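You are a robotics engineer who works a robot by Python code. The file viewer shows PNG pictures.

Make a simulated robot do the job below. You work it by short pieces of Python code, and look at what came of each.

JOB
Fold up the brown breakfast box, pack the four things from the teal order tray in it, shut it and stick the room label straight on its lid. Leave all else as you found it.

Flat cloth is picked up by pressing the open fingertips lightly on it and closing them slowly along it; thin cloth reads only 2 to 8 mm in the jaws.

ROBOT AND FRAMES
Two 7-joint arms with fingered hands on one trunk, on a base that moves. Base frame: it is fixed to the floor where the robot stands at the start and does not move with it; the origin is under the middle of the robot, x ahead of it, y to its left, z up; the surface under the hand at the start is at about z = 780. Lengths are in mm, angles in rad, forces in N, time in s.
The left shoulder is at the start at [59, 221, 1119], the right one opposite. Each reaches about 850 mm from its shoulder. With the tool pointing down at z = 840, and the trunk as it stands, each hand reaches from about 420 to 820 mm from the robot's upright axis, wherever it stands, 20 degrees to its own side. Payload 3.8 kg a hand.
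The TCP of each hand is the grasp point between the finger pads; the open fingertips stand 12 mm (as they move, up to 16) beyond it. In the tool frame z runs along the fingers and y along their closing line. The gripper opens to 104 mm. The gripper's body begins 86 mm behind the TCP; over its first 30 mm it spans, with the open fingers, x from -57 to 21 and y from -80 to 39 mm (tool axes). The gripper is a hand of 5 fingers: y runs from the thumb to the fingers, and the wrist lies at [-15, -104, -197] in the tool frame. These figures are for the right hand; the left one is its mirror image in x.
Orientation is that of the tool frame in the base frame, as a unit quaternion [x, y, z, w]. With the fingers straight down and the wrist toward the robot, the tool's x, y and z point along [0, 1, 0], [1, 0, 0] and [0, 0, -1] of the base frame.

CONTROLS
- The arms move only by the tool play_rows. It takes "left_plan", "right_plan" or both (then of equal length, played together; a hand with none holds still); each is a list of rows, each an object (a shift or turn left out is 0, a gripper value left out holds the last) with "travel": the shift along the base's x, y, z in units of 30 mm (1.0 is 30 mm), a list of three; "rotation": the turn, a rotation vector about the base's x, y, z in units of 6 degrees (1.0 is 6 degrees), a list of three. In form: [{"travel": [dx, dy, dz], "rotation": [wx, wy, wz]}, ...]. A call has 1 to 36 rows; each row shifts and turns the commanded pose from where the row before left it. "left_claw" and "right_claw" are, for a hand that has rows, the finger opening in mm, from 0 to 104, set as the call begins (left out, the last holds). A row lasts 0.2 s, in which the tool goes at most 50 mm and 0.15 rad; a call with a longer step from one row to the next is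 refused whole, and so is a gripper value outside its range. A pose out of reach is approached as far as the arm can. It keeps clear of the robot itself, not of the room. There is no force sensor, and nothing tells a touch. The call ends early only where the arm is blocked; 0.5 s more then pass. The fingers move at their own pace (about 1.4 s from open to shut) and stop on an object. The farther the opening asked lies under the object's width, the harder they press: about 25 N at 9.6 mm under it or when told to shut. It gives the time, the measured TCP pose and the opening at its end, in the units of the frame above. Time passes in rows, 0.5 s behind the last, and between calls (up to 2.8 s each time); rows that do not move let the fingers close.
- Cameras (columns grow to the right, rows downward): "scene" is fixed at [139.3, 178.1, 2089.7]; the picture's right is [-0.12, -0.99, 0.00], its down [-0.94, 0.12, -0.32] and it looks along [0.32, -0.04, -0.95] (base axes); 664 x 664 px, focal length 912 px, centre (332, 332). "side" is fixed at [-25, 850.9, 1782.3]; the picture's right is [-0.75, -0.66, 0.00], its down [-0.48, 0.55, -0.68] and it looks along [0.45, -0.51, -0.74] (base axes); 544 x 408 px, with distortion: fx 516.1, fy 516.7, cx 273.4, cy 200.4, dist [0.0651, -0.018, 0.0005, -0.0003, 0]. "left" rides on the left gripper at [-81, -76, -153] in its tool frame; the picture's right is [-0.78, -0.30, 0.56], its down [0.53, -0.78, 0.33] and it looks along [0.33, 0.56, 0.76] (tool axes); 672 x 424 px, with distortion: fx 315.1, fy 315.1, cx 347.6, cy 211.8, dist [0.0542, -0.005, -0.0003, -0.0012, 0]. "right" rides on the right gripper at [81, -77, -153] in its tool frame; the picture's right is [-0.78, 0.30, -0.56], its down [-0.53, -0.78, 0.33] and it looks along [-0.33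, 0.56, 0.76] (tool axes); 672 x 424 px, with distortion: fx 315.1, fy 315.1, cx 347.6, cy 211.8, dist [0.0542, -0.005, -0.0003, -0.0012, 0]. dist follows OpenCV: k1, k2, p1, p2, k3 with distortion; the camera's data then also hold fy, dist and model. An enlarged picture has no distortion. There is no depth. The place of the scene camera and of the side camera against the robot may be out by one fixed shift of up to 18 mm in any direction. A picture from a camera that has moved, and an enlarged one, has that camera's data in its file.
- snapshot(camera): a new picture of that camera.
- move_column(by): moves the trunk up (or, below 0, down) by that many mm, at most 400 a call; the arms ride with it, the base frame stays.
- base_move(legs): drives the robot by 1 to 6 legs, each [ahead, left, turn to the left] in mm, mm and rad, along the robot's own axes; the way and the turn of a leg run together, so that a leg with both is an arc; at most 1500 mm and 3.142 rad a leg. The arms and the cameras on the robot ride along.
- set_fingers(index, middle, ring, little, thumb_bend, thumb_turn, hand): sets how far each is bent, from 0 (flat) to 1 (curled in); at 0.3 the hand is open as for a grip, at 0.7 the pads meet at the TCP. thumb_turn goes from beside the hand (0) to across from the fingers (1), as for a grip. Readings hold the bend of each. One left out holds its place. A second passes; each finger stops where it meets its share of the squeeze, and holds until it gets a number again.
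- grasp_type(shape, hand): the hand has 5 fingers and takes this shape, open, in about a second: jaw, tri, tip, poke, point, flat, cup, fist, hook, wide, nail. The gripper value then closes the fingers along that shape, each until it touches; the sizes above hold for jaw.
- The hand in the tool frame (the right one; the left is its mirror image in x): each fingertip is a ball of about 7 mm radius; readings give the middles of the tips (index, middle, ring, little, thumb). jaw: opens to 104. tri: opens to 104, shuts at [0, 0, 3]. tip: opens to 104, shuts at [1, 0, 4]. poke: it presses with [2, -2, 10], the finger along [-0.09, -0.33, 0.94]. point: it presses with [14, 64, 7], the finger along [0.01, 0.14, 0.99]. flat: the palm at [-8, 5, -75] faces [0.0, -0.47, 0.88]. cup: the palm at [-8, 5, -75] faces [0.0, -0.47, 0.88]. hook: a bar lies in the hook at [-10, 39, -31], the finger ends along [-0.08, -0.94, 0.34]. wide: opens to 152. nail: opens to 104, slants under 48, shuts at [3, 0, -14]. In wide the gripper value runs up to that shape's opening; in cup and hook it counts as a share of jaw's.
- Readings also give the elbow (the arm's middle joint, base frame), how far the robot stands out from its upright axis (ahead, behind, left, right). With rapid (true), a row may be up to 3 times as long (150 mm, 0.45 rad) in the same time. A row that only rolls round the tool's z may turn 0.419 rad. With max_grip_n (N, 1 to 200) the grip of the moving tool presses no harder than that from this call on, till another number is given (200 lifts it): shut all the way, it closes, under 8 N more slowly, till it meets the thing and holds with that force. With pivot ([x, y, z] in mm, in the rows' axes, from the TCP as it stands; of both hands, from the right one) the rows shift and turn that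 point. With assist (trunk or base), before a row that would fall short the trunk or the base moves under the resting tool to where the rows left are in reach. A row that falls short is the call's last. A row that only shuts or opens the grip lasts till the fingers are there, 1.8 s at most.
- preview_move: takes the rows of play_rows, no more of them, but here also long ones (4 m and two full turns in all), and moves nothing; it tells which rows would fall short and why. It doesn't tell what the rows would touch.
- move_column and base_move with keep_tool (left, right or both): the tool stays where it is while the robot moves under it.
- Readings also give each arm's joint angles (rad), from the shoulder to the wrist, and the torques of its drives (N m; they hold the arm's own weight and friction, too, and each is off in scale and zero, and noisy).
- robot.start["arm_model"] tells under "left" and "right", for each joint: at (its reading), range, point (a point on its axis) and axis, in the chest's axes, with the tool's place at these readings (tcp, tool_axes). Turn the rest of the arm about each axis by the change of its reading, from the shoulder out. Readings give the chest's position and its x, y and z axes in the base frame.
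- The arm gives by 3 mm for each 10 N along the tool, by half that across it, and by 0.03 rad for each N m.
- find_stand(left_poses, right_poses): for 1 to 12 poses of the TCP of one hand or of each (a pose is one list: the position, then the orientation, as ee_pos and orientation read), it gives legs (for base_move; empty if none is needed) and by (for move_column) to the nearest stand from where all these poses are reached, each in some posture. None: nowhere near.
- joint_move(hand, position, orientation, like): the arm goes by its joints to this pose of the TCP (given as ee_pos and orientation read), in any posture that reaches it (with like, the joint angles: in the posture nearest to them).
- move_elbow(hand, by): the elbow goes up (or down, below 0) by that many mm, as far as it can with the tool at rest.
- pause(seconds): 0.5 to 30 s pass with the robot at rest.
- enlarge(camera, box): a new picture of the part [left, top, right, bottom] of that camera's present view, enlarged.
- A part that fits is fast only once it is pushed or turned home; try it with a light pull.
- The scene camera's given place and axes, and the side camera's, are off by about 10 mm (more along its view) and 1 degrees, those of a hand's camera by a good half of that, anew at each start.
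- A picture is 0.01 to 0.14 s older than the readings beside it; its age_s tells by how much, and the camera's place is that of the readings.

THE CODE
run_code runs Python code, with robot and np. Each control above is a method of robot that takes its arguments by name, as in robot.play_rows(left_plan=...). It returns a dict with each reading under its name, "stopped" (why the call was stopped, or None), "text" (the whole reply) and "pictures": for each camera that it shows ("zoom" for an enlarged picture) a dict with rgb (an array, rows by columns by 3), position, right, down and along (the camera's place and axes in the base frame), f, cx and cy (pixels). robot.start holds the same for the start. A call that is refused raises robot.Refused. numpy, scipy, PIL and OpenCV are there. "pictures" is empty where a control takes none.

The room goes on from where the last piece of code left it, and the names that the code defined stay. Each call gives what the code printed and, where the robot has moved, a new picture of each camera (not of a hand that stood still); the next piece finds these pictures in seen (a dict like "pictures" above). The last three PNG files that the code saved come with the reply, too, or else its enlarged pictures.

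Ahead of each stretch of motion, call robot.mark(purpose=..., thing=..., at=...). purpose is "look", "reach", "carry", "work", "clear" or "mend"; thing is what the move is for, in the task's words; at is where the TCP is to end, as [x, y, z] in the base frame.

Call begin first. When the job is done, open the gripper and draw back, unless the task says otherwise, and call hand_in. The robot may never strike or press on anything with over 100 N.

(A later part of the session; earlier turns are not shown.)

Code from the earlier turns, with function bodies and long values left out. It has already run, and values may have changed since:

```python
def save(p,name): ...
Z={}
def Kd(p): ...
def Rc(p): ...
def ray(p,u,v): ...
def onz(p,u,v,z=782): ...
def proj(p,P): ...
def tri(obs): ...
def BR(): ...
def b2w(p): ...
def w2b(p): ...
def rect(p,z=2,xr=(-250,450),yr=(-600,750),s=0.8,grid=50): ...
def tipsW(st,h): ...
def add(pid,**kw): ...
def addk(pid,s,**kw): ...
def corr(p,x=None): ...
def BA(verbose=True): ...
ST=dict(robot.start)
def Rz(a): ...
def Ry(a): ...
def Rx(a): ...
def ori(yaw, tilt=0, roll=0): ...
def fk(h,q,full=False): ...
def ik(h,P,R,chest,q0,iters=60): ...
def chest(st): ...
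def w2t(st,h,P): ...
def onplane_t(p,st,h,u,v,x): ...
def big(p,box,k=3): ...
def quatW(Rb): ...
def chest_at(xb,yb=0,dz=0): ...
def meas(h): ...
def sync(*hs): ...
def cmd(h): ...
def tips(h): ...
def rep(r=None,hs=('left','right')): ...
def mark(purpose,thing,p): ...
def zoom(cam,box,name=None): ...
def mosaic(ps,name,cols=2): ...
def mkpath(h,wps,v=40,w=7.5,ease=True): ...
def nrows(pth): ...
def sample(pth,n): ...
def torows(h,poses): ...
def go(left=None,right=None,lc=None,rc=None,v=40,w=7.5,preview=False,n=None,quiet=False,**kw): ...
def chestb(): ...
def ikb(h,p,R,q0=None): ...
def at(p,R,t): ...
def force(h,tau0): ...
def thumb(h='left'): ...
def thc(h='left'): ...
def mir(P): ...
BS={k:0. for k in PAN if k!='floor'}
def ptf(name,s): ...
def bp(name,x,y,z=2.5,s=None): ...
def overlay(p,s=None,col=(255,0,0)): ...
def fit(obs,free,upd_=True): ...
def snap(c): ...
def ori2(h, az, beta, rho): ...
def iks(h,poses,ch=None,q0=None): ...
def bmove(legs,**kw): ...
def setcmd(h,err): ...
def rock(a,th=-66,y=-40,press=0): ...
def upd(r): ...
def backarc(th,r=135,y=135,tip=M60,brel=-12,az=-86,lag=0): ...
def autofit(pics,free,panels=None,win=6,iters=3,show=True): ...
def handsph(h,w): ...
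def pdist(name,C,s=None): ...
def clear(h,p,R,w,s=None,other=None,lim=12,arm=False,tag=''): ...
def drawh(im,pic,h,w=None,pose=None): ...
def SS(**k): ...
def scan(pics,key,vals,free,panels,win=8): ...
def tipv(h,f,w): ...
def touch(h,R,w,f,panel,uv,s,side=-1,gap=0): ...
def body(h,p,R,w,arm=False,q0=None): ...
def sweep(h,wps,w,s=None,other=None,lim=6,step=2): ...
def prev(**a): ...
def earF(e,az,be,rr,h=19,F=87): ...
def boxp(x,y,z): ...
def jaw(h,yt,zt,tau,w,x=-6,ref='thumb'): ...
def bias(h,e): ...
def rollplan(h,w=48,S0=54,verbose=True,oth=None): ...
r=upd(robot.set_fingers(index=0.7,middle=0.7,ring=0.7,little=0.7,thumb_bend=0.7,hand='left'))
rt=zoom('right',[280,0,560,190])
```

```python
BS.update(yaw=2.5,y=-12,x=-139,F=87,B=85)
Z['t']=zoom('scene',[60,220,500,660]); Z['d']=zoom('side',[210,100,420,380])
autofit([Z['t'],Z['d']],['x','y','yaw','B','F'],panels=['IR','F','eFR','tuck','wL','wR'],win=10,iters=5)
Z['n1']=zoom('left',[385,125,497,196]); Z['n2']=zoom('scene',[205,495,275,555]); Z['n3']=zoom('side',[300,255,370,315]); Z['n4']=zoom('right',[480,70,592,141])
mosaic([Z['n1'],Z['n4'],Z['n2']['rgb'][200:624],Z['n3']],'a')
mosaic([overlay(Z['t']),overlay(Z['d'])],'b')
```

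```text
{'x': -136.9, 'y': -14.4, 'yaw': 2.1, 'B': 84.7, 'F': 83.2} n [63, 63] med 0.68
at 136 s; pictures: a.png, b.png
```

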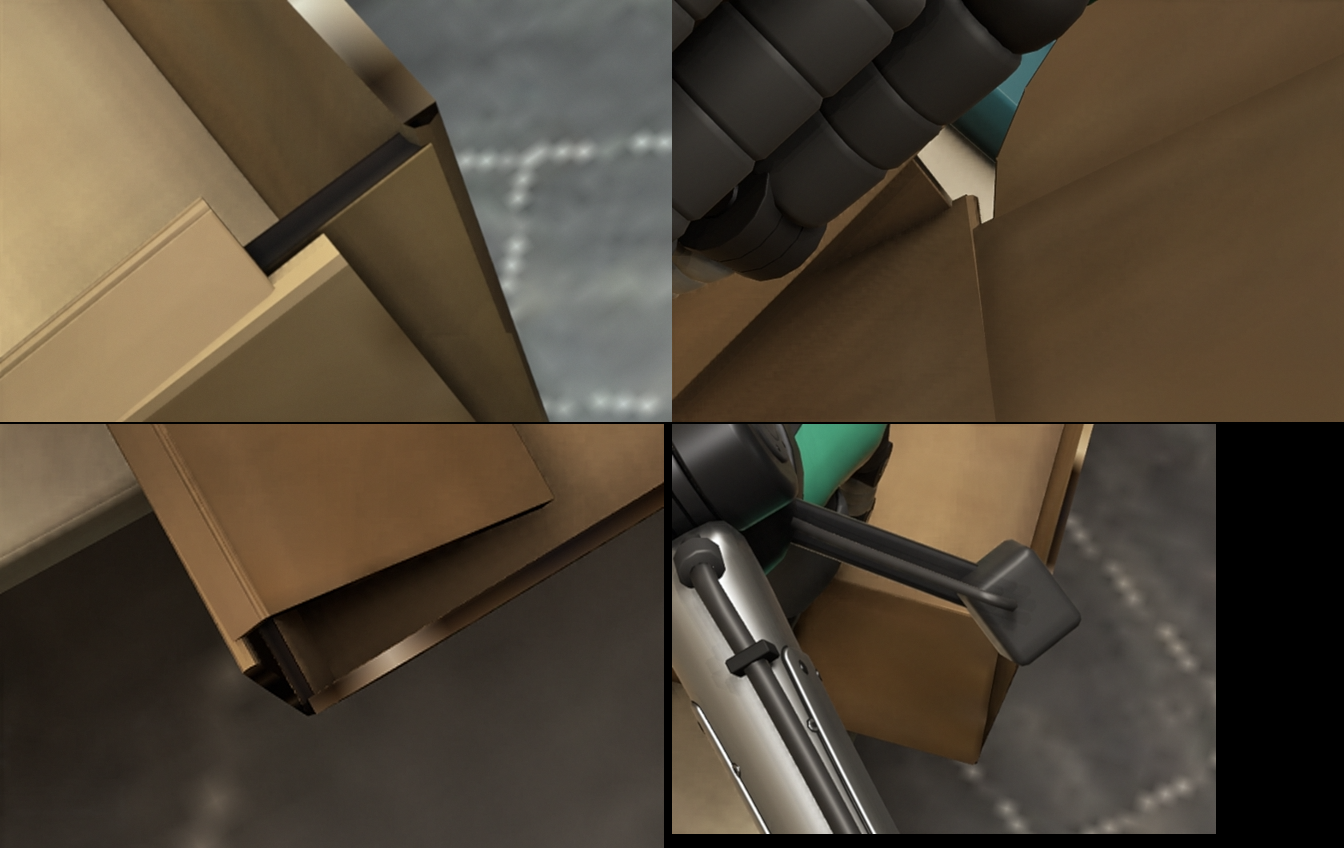

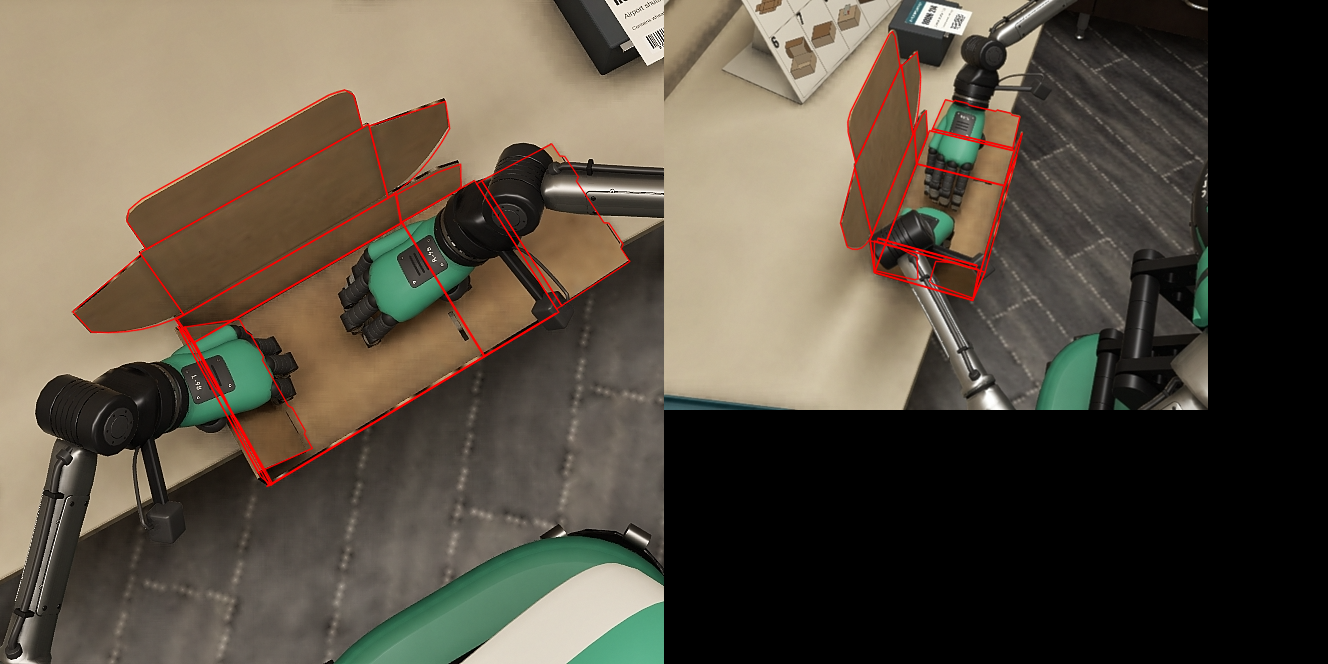

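```python
def tobox(Pw): return (w2b(Pw)-boxp(0,0,0))@Rz(BS['yaw'])
n1,n2=corr(Z['n1']),corr(Z['n2'])
for n,a,b in [('wall top outer',(346,262),(244,449)),('wall top inner',(324,234),(258,444)),('spine start',(272,288),(243,412)),('spine end',(203,199),(268,392)),('ear root',(410,140),(305,479)),('front top',(437,102),(311,491))]:
    P,e=tri([(n1,*a),(n2,*b)]); print(n,tobox(P),e)
rt=zoom('right',[280,0,560,190]); P,e=tri([(corr(rt),805-672,145),(n2,552,275)]); print('flap tip',tobox(P),e)
print('tips',tobox(tipsW(ST,'left')))
N,C,r=body('left',*meas('left'),44); 
def onx(p,u,v,x):
    o,d=ray(corr(p),u,v); o=tobox(o); d=(d@BR())@Rz(BS['yaw']); return o+d*(x-o[0])/d[0]
for n,uv,x in [('wall top outer',(346,262),-78),('wall top inner',(324,234),-78),('spine start',(272,288),-74),('spine end',(203,199),-74),('ear in',(245,247),-76),('ear out',(271,277),-76)]: print(n,onx(Z['n1'],*uv,x))
Z['n5']=zoom('left',[200,190,420,380],'a')
```

```text
wall top outer [-76.6 120.3  85.5] [2.0, 2.0]
wall top inner [-76.8 118.2  86.3] [2.2, 2.2]
spine start [-72.1 118.1  85.1] [1.9, 1.9]
spine end [-72.2 113.5  90.8] [1.9, 1.9]
ear root [-84.2 114.8  83.6] [2.1, 2.1]
front top [-86.4 114.8  85.1] [1.9, 1.9]
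flap tip [-70.2  73.   19.4] [0.8, 0.8]
tips [[-15.1  70.7  29.9]
 [  2.2  70.4  28.7]
 [ 19.9  73.4  33. ]
 [ 37.   83.   45.5]
 [ -6.5 125.3  29.1]]
wall top outer [ -78.  -100.3 -252.9]
wall top inner [ -78.  -103.1 -240.1]
spine start [-74.  193.  197.9]
spine end [-74.  193.8 197.7]
ear in [-76.  238.9 262.5]
ear out [-76.  239.1 266.1]
at 136 s; pictures: a.png
```

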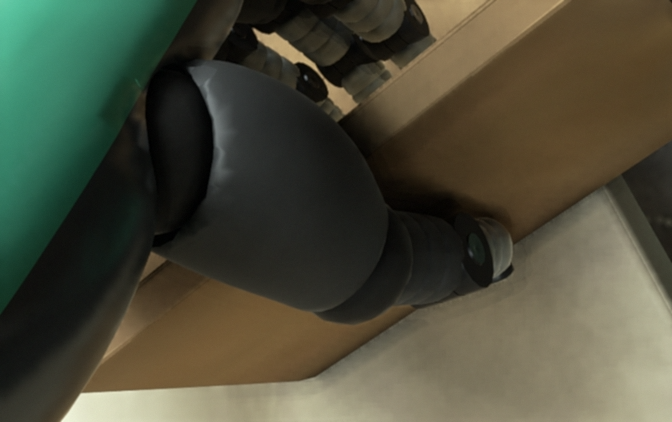

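```python
Rh=ori(90+BS['yaw'],1); ph=bp('floor',6,-60,0)+[0,0,14]
mark('mend','brown breakfast box',jaw('left',127.5,84,52,12,x=-8)[0])
r=go(left=[jaw('left',128,44,1,46,x=-8)+(8,),jaw('left',128,62,10,46,x=-8)+(10,)],right=[(ph+[0,0,7],Rh,14),(ph+[0,0,-9],None,5)],lc=46,quiet=True)
r=go(left=[jaw('left',130,74,30,46,x=-8)+(14,),jaw('left',140,76,48,46,x=-8)+(14,)],quiet=True)
r=go(left=[jaw('left',134,82,53,12,x=-8)+(8,),jaw('left',127.5,83,54,12,x=-8)+(5,)],lc=12)
Z['t']=zoom('scene',[60,220,500,660]); Z['d']=zoom('side',[210,100,420,380])
autofit([Z['t'],Z['d']],['x','y','yaw','B','F'],panels=['IR','F','eFR','tuck','wL','wR'],win=6,iters=4)
print(tobox(tipsW(ST,'left')))
BS.update(spL=10,IL=70)
mosaic([overlay(zoom('scene',[130,370,350,590]))[120:544],overlay(zoom('right',[250,0,600,220])),zoom('left',[280,140,560,340]),zoom('side',[240,200,380,340])],'a')
```

```text
4 rows
left tcp [-148.3  106.7   95.4] err [ 1.1 -0.3 -0.1] rot [ 0.4 -0.2  0.1] w 19.4 q [0.42, 0.63, -0.27, 1.62, 2.22, -1.3, -1.46]
{'x': -135.2, 'y': -11.0, 'yaw': 2.6, 'B': 84.8, 'F': 83.0} n [67, 62] med 0.65
[[-13.4 111.1 100.1]
 [  3.1 108.3 103.2]
 [ 20.  112.9 100.4]
 [ 35.5 121.7 110.4]
 [ -8.  129.3  77.9]]
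at 141 s; pictures: scene, right, left, side, a.png
```

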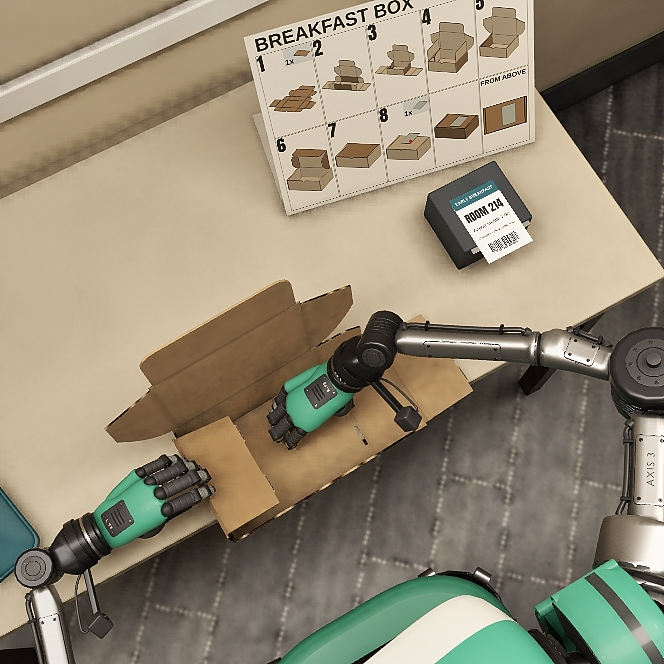

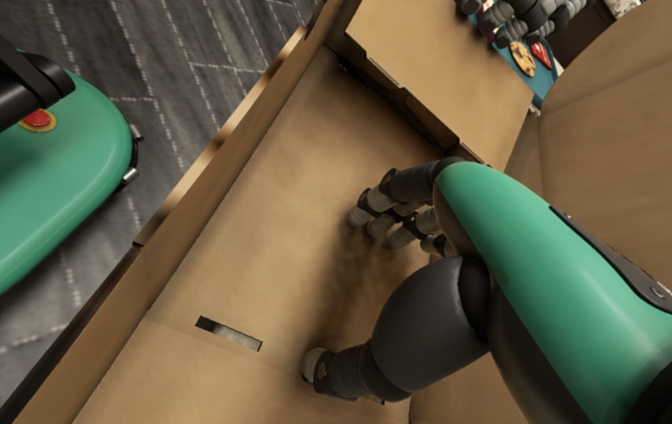

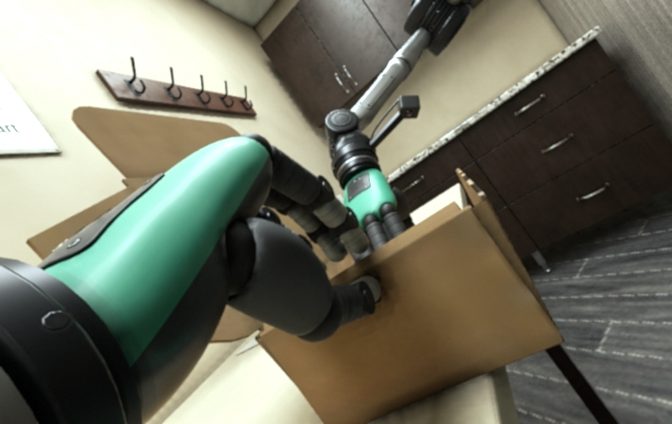

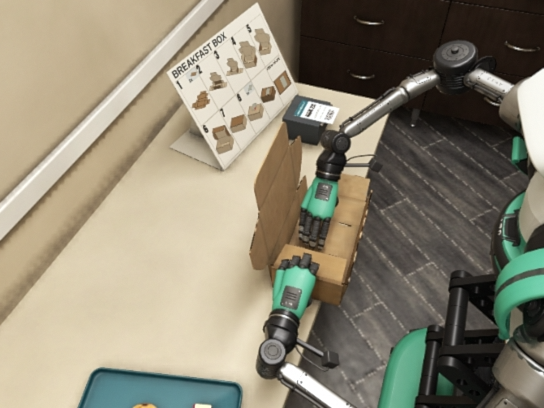

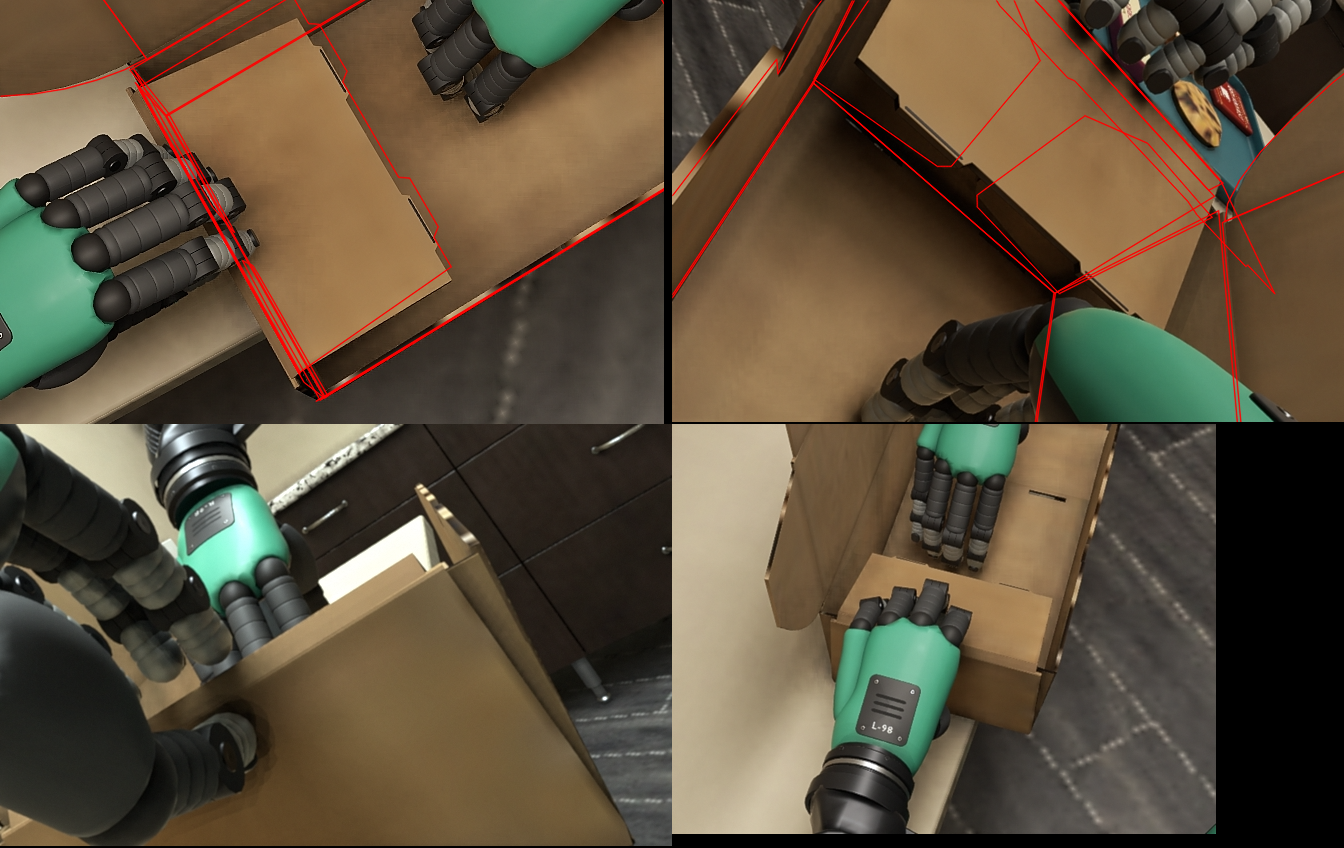

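```python
Z['n1']=zoom('left',[420,175,510,232]); Z['n2']=zoom('scene',[205,495,275,555]); Z['n3']=zoom('side',[320,262,370,300]); Z['n4']=zoom('right',[490,50,580,107])
mosaic([Z['n1'],Z['n4'],Z['n2']['rgb'][200:624],Z['n3']],'a')
t=zoom('scene',[130,370,350,590]); rt=zoom('right',[250,0,600,220])
P,e=tri([(corr(t),451,400),(corr(rt),858-672,61)]); print(tobox(P),e,ST['left_bend'],ST['left_fingertips'],ST['left_joint torques'])
```

```text
[-71.2  39.7  66.7] [0.3, 0.3] [0.7, 0.67, 0.7, 0.7, 0.58, 1.0] [[-5.7, 8.0, 2.9], [10.9, 12.0, 3.2], [27.7, 6.9, 1.1], [43.2, 9.6, -11.9], [-0.5, -20.7, 1.4]] [8.6, 3.71, 4.87, 5.15, 2.09, 0.4, 0.06]
at 141 s; pictures: a.png
```

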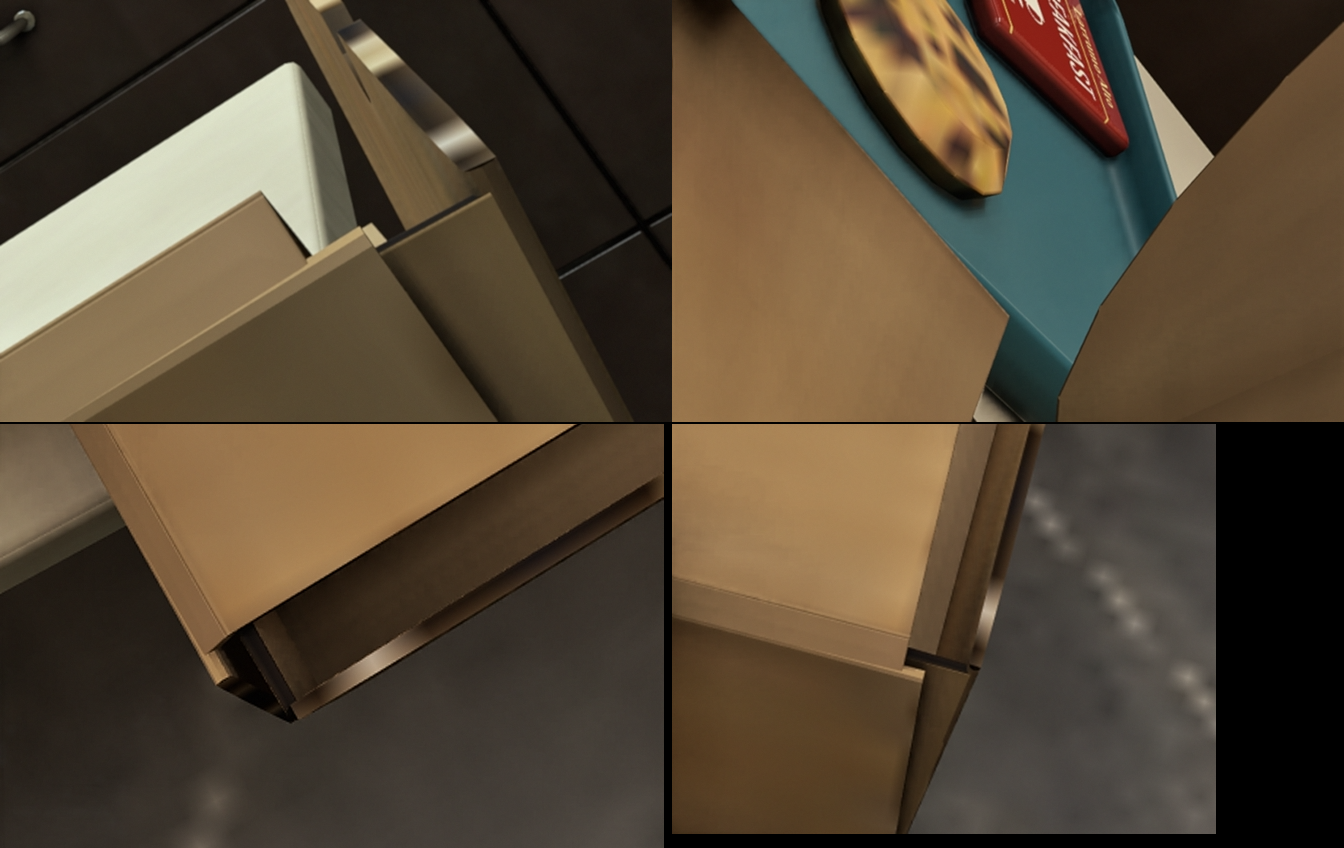

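```python
n1,n2,n3=corr(Z['n1']),corr(Z['n2']),corr(Z['n3'])
for n,a,b,c in [('spine end',(261,191),(232,412),(237,212)),('spine start',(309,259),(216,427),(232,243)),('wall top',(373,242),(217,460),(253,256)),('ear root',(489,193),(288,487),(298,247))]:
    P,e=tri([(n1,*a),(n2,*b),(n3,*c)]); print(n,tobox(P),e)
```

```text
spine end [-73.6 116.5  91.7] [2.3, 1.3, 1.1]
spine start [-73.7 119.9  86.4] [2.3, 1.0, 1.3]
wall top [-77.9 121.6  85.8] [2.4, 0.8, 1.7]
ear root [-85.8 115.   83.1] [2.3, 0.9, 1.5]
at 141 s; pictures: none, as the robot has not moved
```

```python
BS.update(spL=35,IL=74,F=85,B=84.8)
mark('mend','brown breakfast box',jaw('left',127,40,1,48,x=-8)[0])
go(left=[jaw('left',128,76,40,48,x=-8)+(9,),jaw('left',127.5,70,22,48,x=-8)+(10,),jaw('left',127,58,5,48,x=-8)+(9,),jaw('left',126.5,42,1,48,x=-8)+(7,)],lc=48,w=6)
print(tobox(tipsW(ST,'left')),ST['left_bend'])
BS.update(spL=48,IL=90)
Rq=Rz(BS['yaw'])@ori2('right',90,16,90)
pq=boxp(-10,-240,62)
Rp=[(cmd('right')[0]+[0,0,30],None,15),(boxp(0,-130,85),ori(92,25)),(boxp(-5,-215,95),Rz(BS['yaw'])@ori2('right',90,32,45)),(pq,Rq)]
sweep('right',Rp,104,other=body('left',*meas('left'),48),lim=12); iks('right',[(p,R) for p,R in Rp[1:]])
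```

```text
12 rows
left tcp [-149.    84.8   45.9] err [-1.5  1.1  0.7] rot [-0.1 -0.1 -0. ] w 48.0 q [0.87, 0.71, -0.78, 1.84, 1.44, -1.33, -0.74]
[[-16.   64.9  44.9]
 [  1.5  64.6  42.6]
 [ 18.6  64.8  46.8]
 [ 33.6  63.5  58.6]
 [ -9.9 128.3  42.2]] [0.52, 0.51, 0.52, 0.52, 0.52, 1.0]
sweep right 20 {'floor': (0, 'middletip', 0), 'SR': (-1, 'thumbtip', 0), 'table': (2, 'thumbtip', 0)}
[-129.2 -140.8   85. ] [0.72, 0.86, -0.54, 1.65, 1.99, -1.32, -1.23] 0.0 0.0 elbow [-415.6 -429.   180.5] wrist [-107.9 -318.3  219.6]
[-130.3 -226.    95. ] [0.23, 0.49, 0.25, 1.6, 1.94, -1.39, -0.71] 0.0 0.0 elbow [-501.5 -364.2   88. ] wrist [-183.7 -440.7  127.9]
[-134.1 -251.2   62. ] [0.06, 0.47, 0.33, 1.68, 1.77, -1.23, 0.06] 0.0 0.0 elbow [-545.9 -360.4   82.1] wrist [-229.5 -449.6  101.9]
at 144 s; pictures: scene, left, side
```

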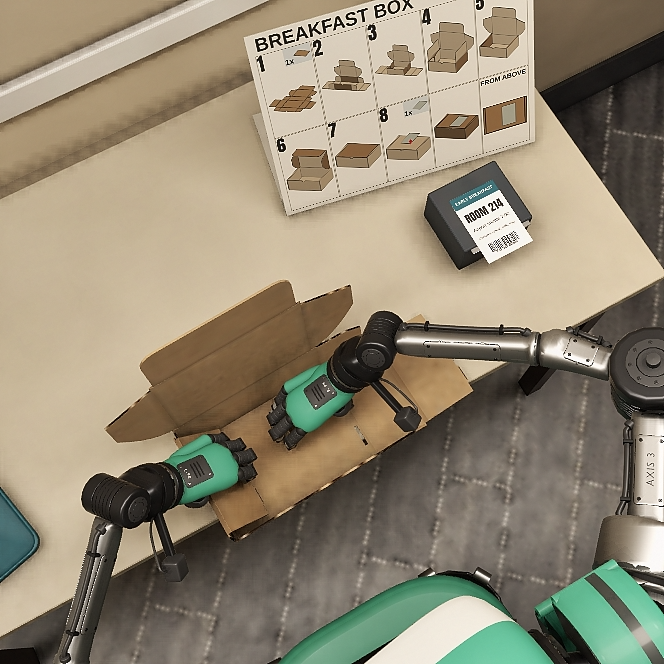

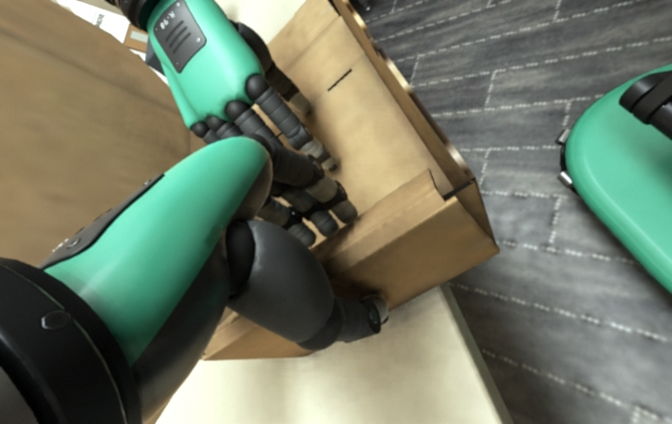

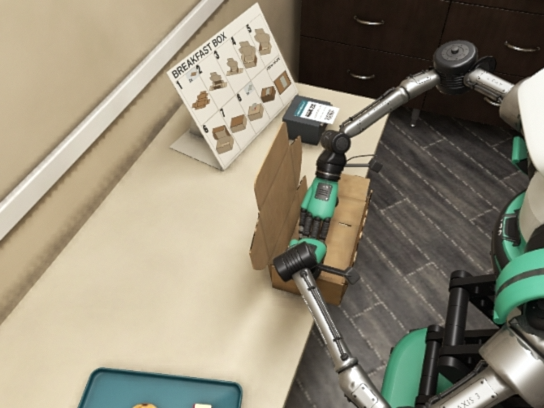

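```python
import inspect
a=zoom('scene',[60,220,500,660],'a'); b=zoom('side',[210,100,420,380],'b'); l=snap('left'); r=snap('right')
mosaic([l,r],'hands')
```

```text
at 144 s; pictures: a.png, b.png, hands.png
```

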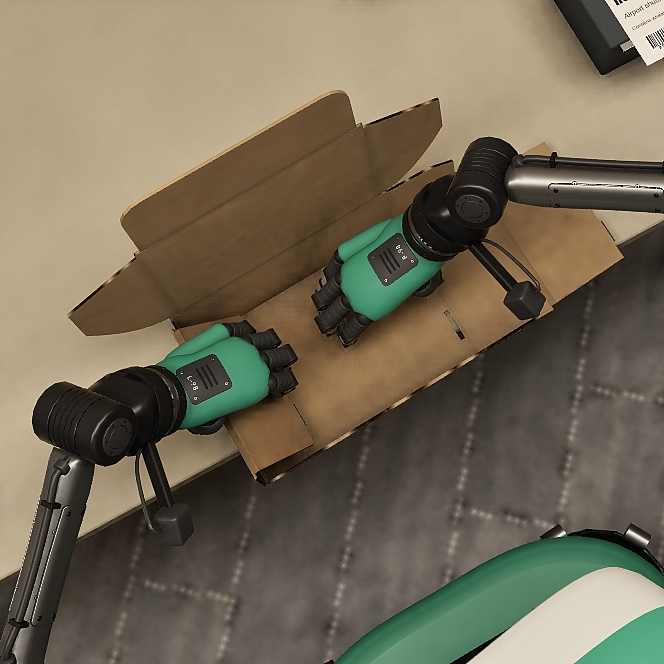

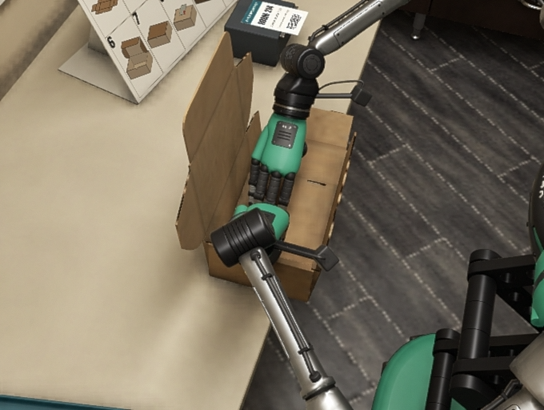

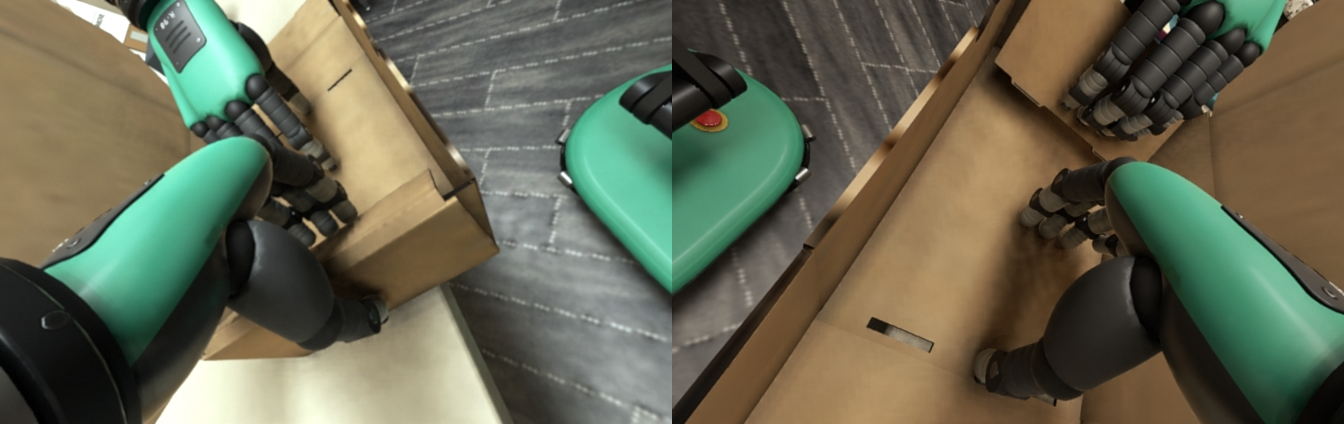

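```python
mark('reach','right ears of the breakfast box',Rp[-1][0])
r=go(right=Rp)
r=upd(robot.set_fingers(index=0,middle=0,ring=0,little=0,thumb_bend=0,thumb_turn=1,hand='right'))
print(r['text'][:1500])
p,R=meas('right'); print((tips('right')-p)@R); print(tobox(b2w(tips('right'))))
a=zoom('scene',[60,220,500,660],'a'); b=zoom('side',[210,100,420,380],'b')
```

```text
20 rows
right tcp [-134.4 -251.6   59.1] err [-0.3 -0.5 -2.9] rot [0.2 0.1 0. ] w 73.7 q [0.02, 1.23, -0.29, 1.68, 2.82, -0.71, -0.48]
time_s: 149.9
left_ee_pos: [327.4, 311.7, 824.8]
left_orientation: [0.978, 0.207, 0.001, 0.01]
left_gripper_width: 48.2
left_shape: jaw
left_bend: [0.52, 0.51, 0.52, 0.52, 0.52, 1.0]
left_fingertips: [[-6.6, 31.3, 1.6], [11.0, 30.8, 4.1], [28.1, 31.5, -0.2], [43.1, 33.0, -12.0], [-0.5, -32.1, 3.1]]
left_joint angles: [0.866, 0.714, -0.778, 1.834, 1.435, -1.328, -0.749]
left_joint torques: [10.11, 1.31, 6.03, 3.57, 0.93, 0.85, -0.06]
left_elbow: [-7.9, 523.6, 952.7]
right_ee_pos: [459.5, 4.0, 839.3]
right_orientation: [0.436, 0.669, 0.329, -0.504]
right_gripper_width: 142.2
right_shape: fingers
right_bend: [0.14, 0.09, 0.04, 0.29, 0.0, 0.99]
right_fingertips: [[10.6, 79.0, -8.1], [-10.0, 92.7, -9.7], [-31.7, 94.0, -20.0], [-47.1, 57.0, -18.7], [3.0, -79.7, -8.2]]
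right_joint angles: [0.021, 1.227, -0.286, 1.682, 2.819, -0.709, -0.489]
right_joint torques: [10.06, 11.11, 7.56, 2.32, 0.58, -0.2, -0.04]
right_elbow: [177.5, -362.4, 1011.6]
trunk travel left (down, up): [-200.0, 256.0]
robot x, y, heading: [-70.1, 69.2, 0.372]
stands out: [573.0, 385.0, 476.0, 561.0]
chest position: [-52.6, 76.7, 1127.4]
chest axes: [[0.9152, 0.365, -0.1705], [-0.3705, 0.9288, 0.0001], [0.1584, 0.0631, 0.9854]]
[[ 10.6  79.   -8.1]
 [-10.   92.7  -9.7]
 [-31.7  94.  -20. ]
 [-47.1  57.  -18.7]
 [  3.  -79.7  -8.2]]
[[  68.7 -245.3   71.8]
 [  82.4 -252.6   52.4]
 [  83.7 -268.4   34.4]
 [  46.7 -271.4   19.2]
 [ -90.  -247.5   64.4]]
at 150 s; pictures: scene, right, side, a.png, b.png
```

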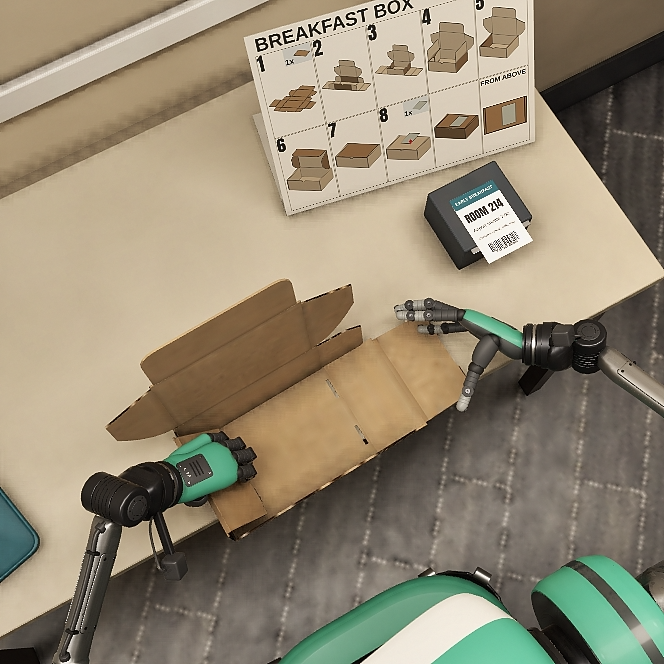

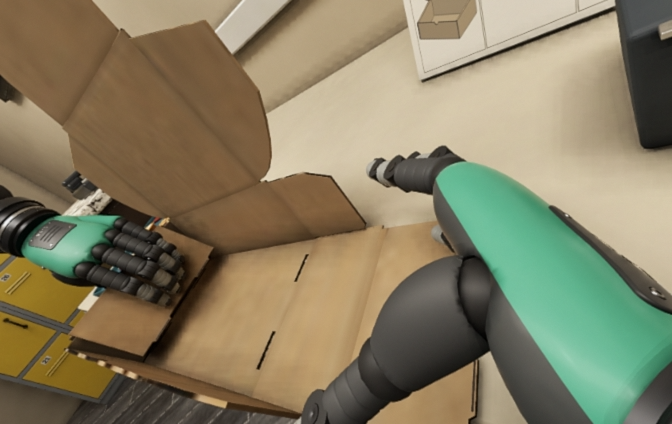

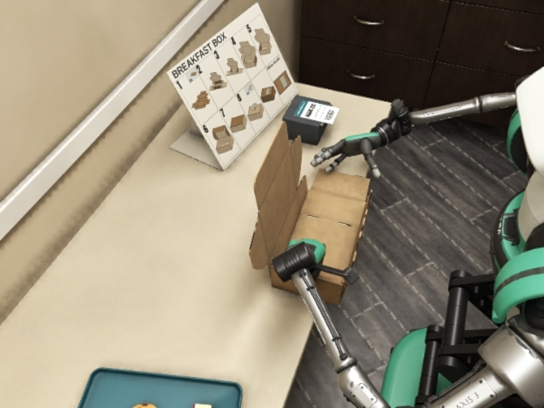

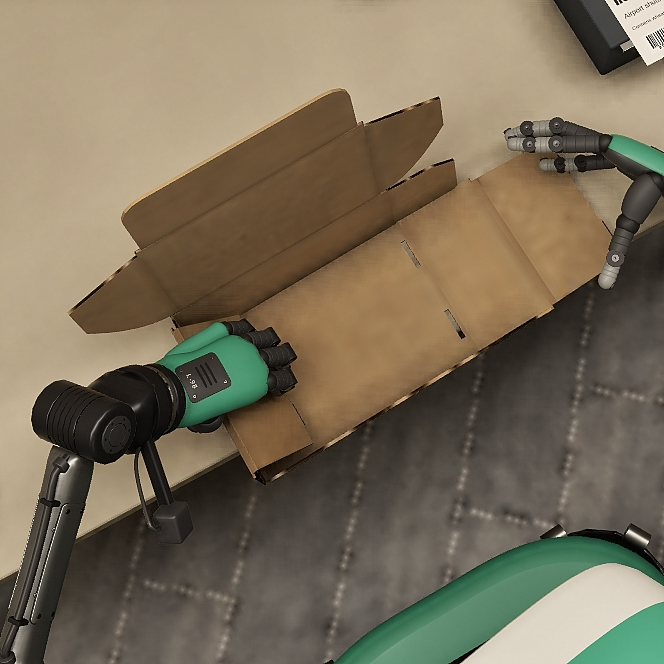

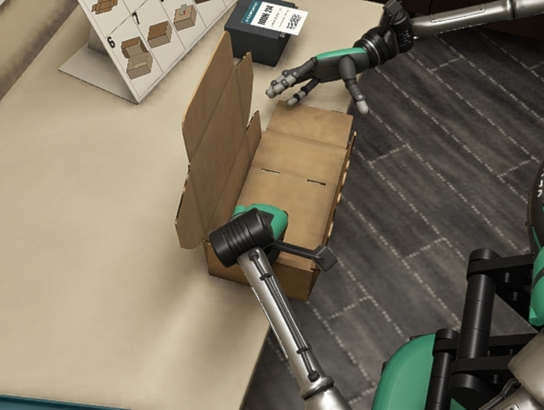

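```python
r=robot.snapshot(camera='right'); print([k for k in r.keys()]); print(r['text'][:1500])
rr=dict(r['pictures']['right'],cam='right')
autofit([a,b,rr],['x','y','yaw','F','B','lid','SR'],['F','tuck','eFR','eBR','wR','wL','IR'],5,4)
mosaic([overlay(a),overlay(rr)],'o')
```

```text
['stopped', 'text', 'taken', 'pictures']
taken
{'x': -135.4, 'y': -12.5, 'yaw': 2.8, 'F': 83.3, 'B': 82.8, 'lid': -2.0, 'SR': 0.8} n [79, 72, 28] med 0.81
at 150 s; pictures: o.png
```

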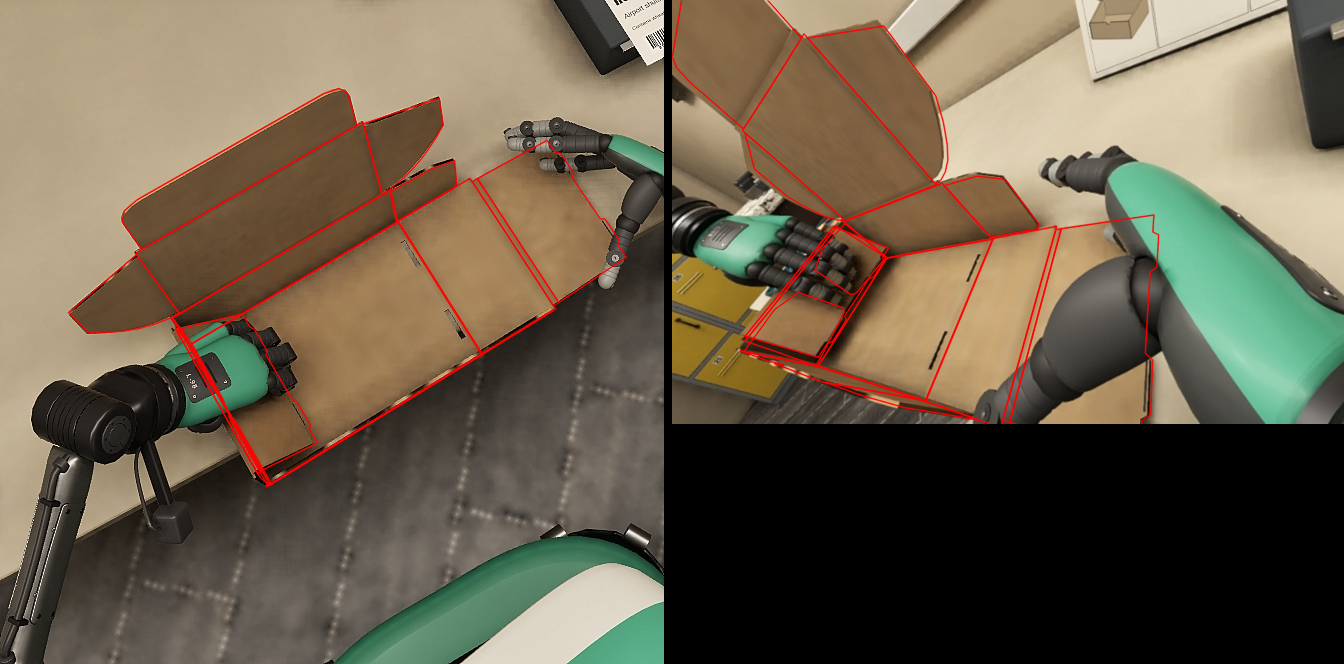

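```python
r=upd(robot.pause(seconds=0.5)); print(r['right_bend'],r['right_fingertips']); print(tobox(b2w(tips('right'))))
for n,pt in (('eFR',(-142,-187)),('eBR',(142,-187)),('eFR',(-110,-187)),('eBR',(110,-187))): print(n,tobox(b2w(bp(n,*pt,0))))
```

```text
[0.11, 0.03, 0.0, 0.28, 0.05, 0.98] [[9.7, 82.3, -9.0], [-10.1, 102.3, -15.9], [-31.8, 97.3, -23.7], [-47.1, 58.4, -18.4], [1.4, -79.2, -7.6]]
[[  71.6 -245.2   71. ]
 [  91.6 -257.4   53.8]
 [  86.5 -270.8   35.1]
 [  47.6 -269.9   19. ]
 [ -89.9 -245.6   62.9]]
eFR [ -87.  -187.    64.9]
eBR [  87.5 -187.    64.8]
eFR [ -83.2 -187.    33.1]
eBR [  83.5 -187.    33.1]
at 150 s; pictures: scene, right, side
```

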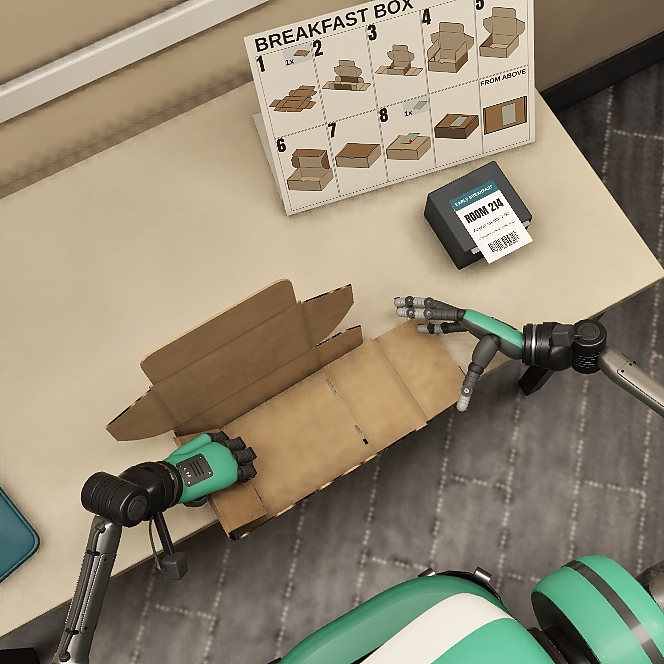

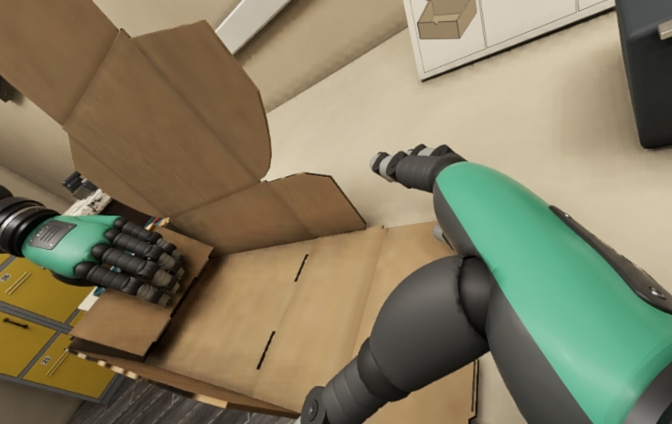

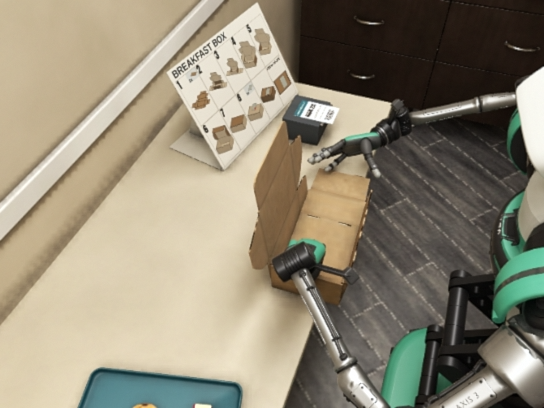

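```python
r=upd(robot.set_fingers(index=0,little=0,thumb_bend=0,hand='right')); print(r['right_bend'],r['right_fingertips'],r['stopped']); print(tobox(b2w(tips('right'))))
c=zoom('scene',[370,260,520,430],'c'); d=zoom('side',[290,110,410,200],'d')
```

```text
[0.03, 0.0, 0.0, 0.13, 0.05, 0.98] [[11.6, 92.3, -19.9], [-9.8, 106.1, -18.8], [-31.8, 97.3, -23.7], [-50.6, 68.0, -27.3], [1.4, -79.2, -7.6]] None
[[  81.6 -255.2   75.8]
 [  95.4 -260.1   54.9]
 [  86.5 -270.8   35.1]
 [  57.1 -279.4   18.1]
 [ -89.9 -245.6   62.9]]
at 152 s; pictures: scene, right, side, c.png, d.png
```

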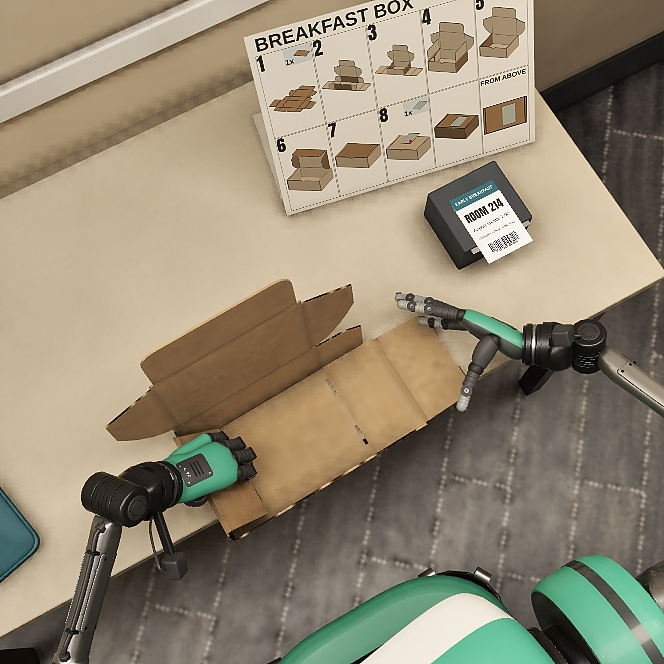

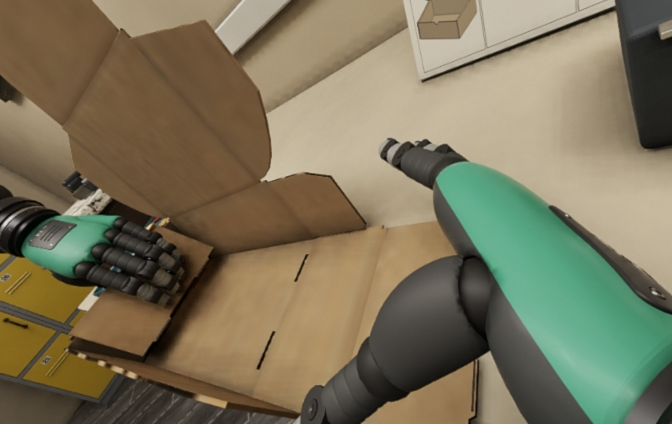

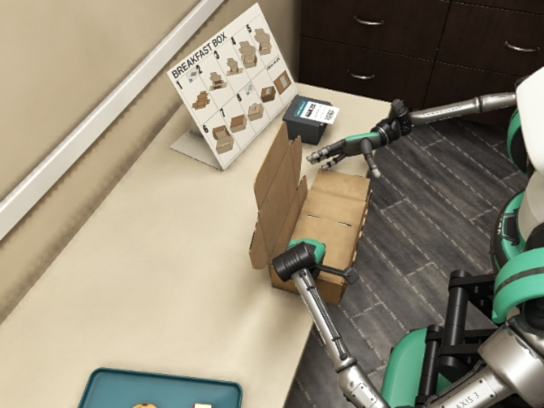

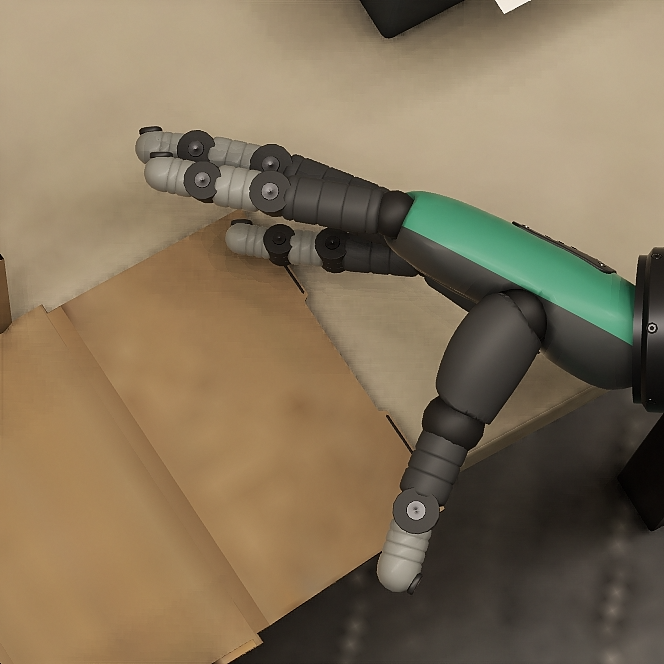

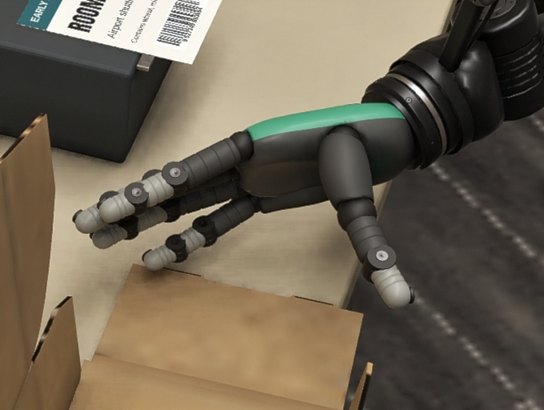

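```python
tt=np.array(ST['right_fingertips']); th=tt[4]; mi=tt[1]
best=None
for az in np.arange(90,100,.5):
    for rho in np.arange(84,92,.5):
        R=Rz(BS['yaw'])@ori2('right',az,16,rho); d=Rz(-BS['yaw'])@R@(mi-th); c=abs(d[1])+abs(d[2])
        if best is None or c<best[0]: best=(c,az,rho,R,d)
print(best[1:3],best[4]); R=best[3]
p1=at(boxp(0,-215,59),R,(th+mi)/2); p2=at(boxp(0,-179,59),R,(th+mi)/2)
print(tobox(b2w(p2+tt@R.T)))
iks('right',[(p1,R),(p2,R)])
bias('right',(-0.3,-0.5,-2.5))
mark('reach','right ears of the breakfast box',p2)
r=go(right=[(p1,R,25),(p2,R,14)])
print(tobox(b2w(tips('right'))))
a=zoom('scene',[60,220,500,660],'a'); b=zoom('side',[210,100,420,380],'b')
```

```text
(np.float64(93.5), np.float64(87.5)) [186.   -0.3   0.1]
[[  78.  -175.4   79.3]
 [  93.  -179.1   59.1]
 [  85.8 -190.5   38.9]
 [  58.  -201.2   20.6]
 [ -93.  -178.9   58.9]]
[-140.  -215.1   58.8] [0.05, 0.47, 0.25, 1.71, 1.8, -1.2, -0.0] 0.0 0.0 elbow [-545.  -359.1   82.4] wrist [-221.6 -420.4   94.4]
[-141.7 -179.1   58.8] [0.04, 0.42, 0.2, 1.78, 1.73, -1.15, 0.04] 0.0 0.0 elbow [-549.5 -343.3   74.6] wrist [-223.4 -384.4   94.4]
6 rows
right tcp [-140.4 -178.    62.1] err [1.3 1.2 3.3] rot [ 0.1  0.  -0.1] w 163.0 q [0.06, 1.02, -0.26, 1.79, 2.46, -0.67, -0.29]
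[[  86.5 -180.8   85.4]
 [  94.5 -179.4   61.4]
 [  87.2 -189.5   42.1]
 [  68.  -208.4   24.3]
 [ -91.  -176.3   65.8]]
at 154 s; pictures: scene, right, side, a.png, b.png
```

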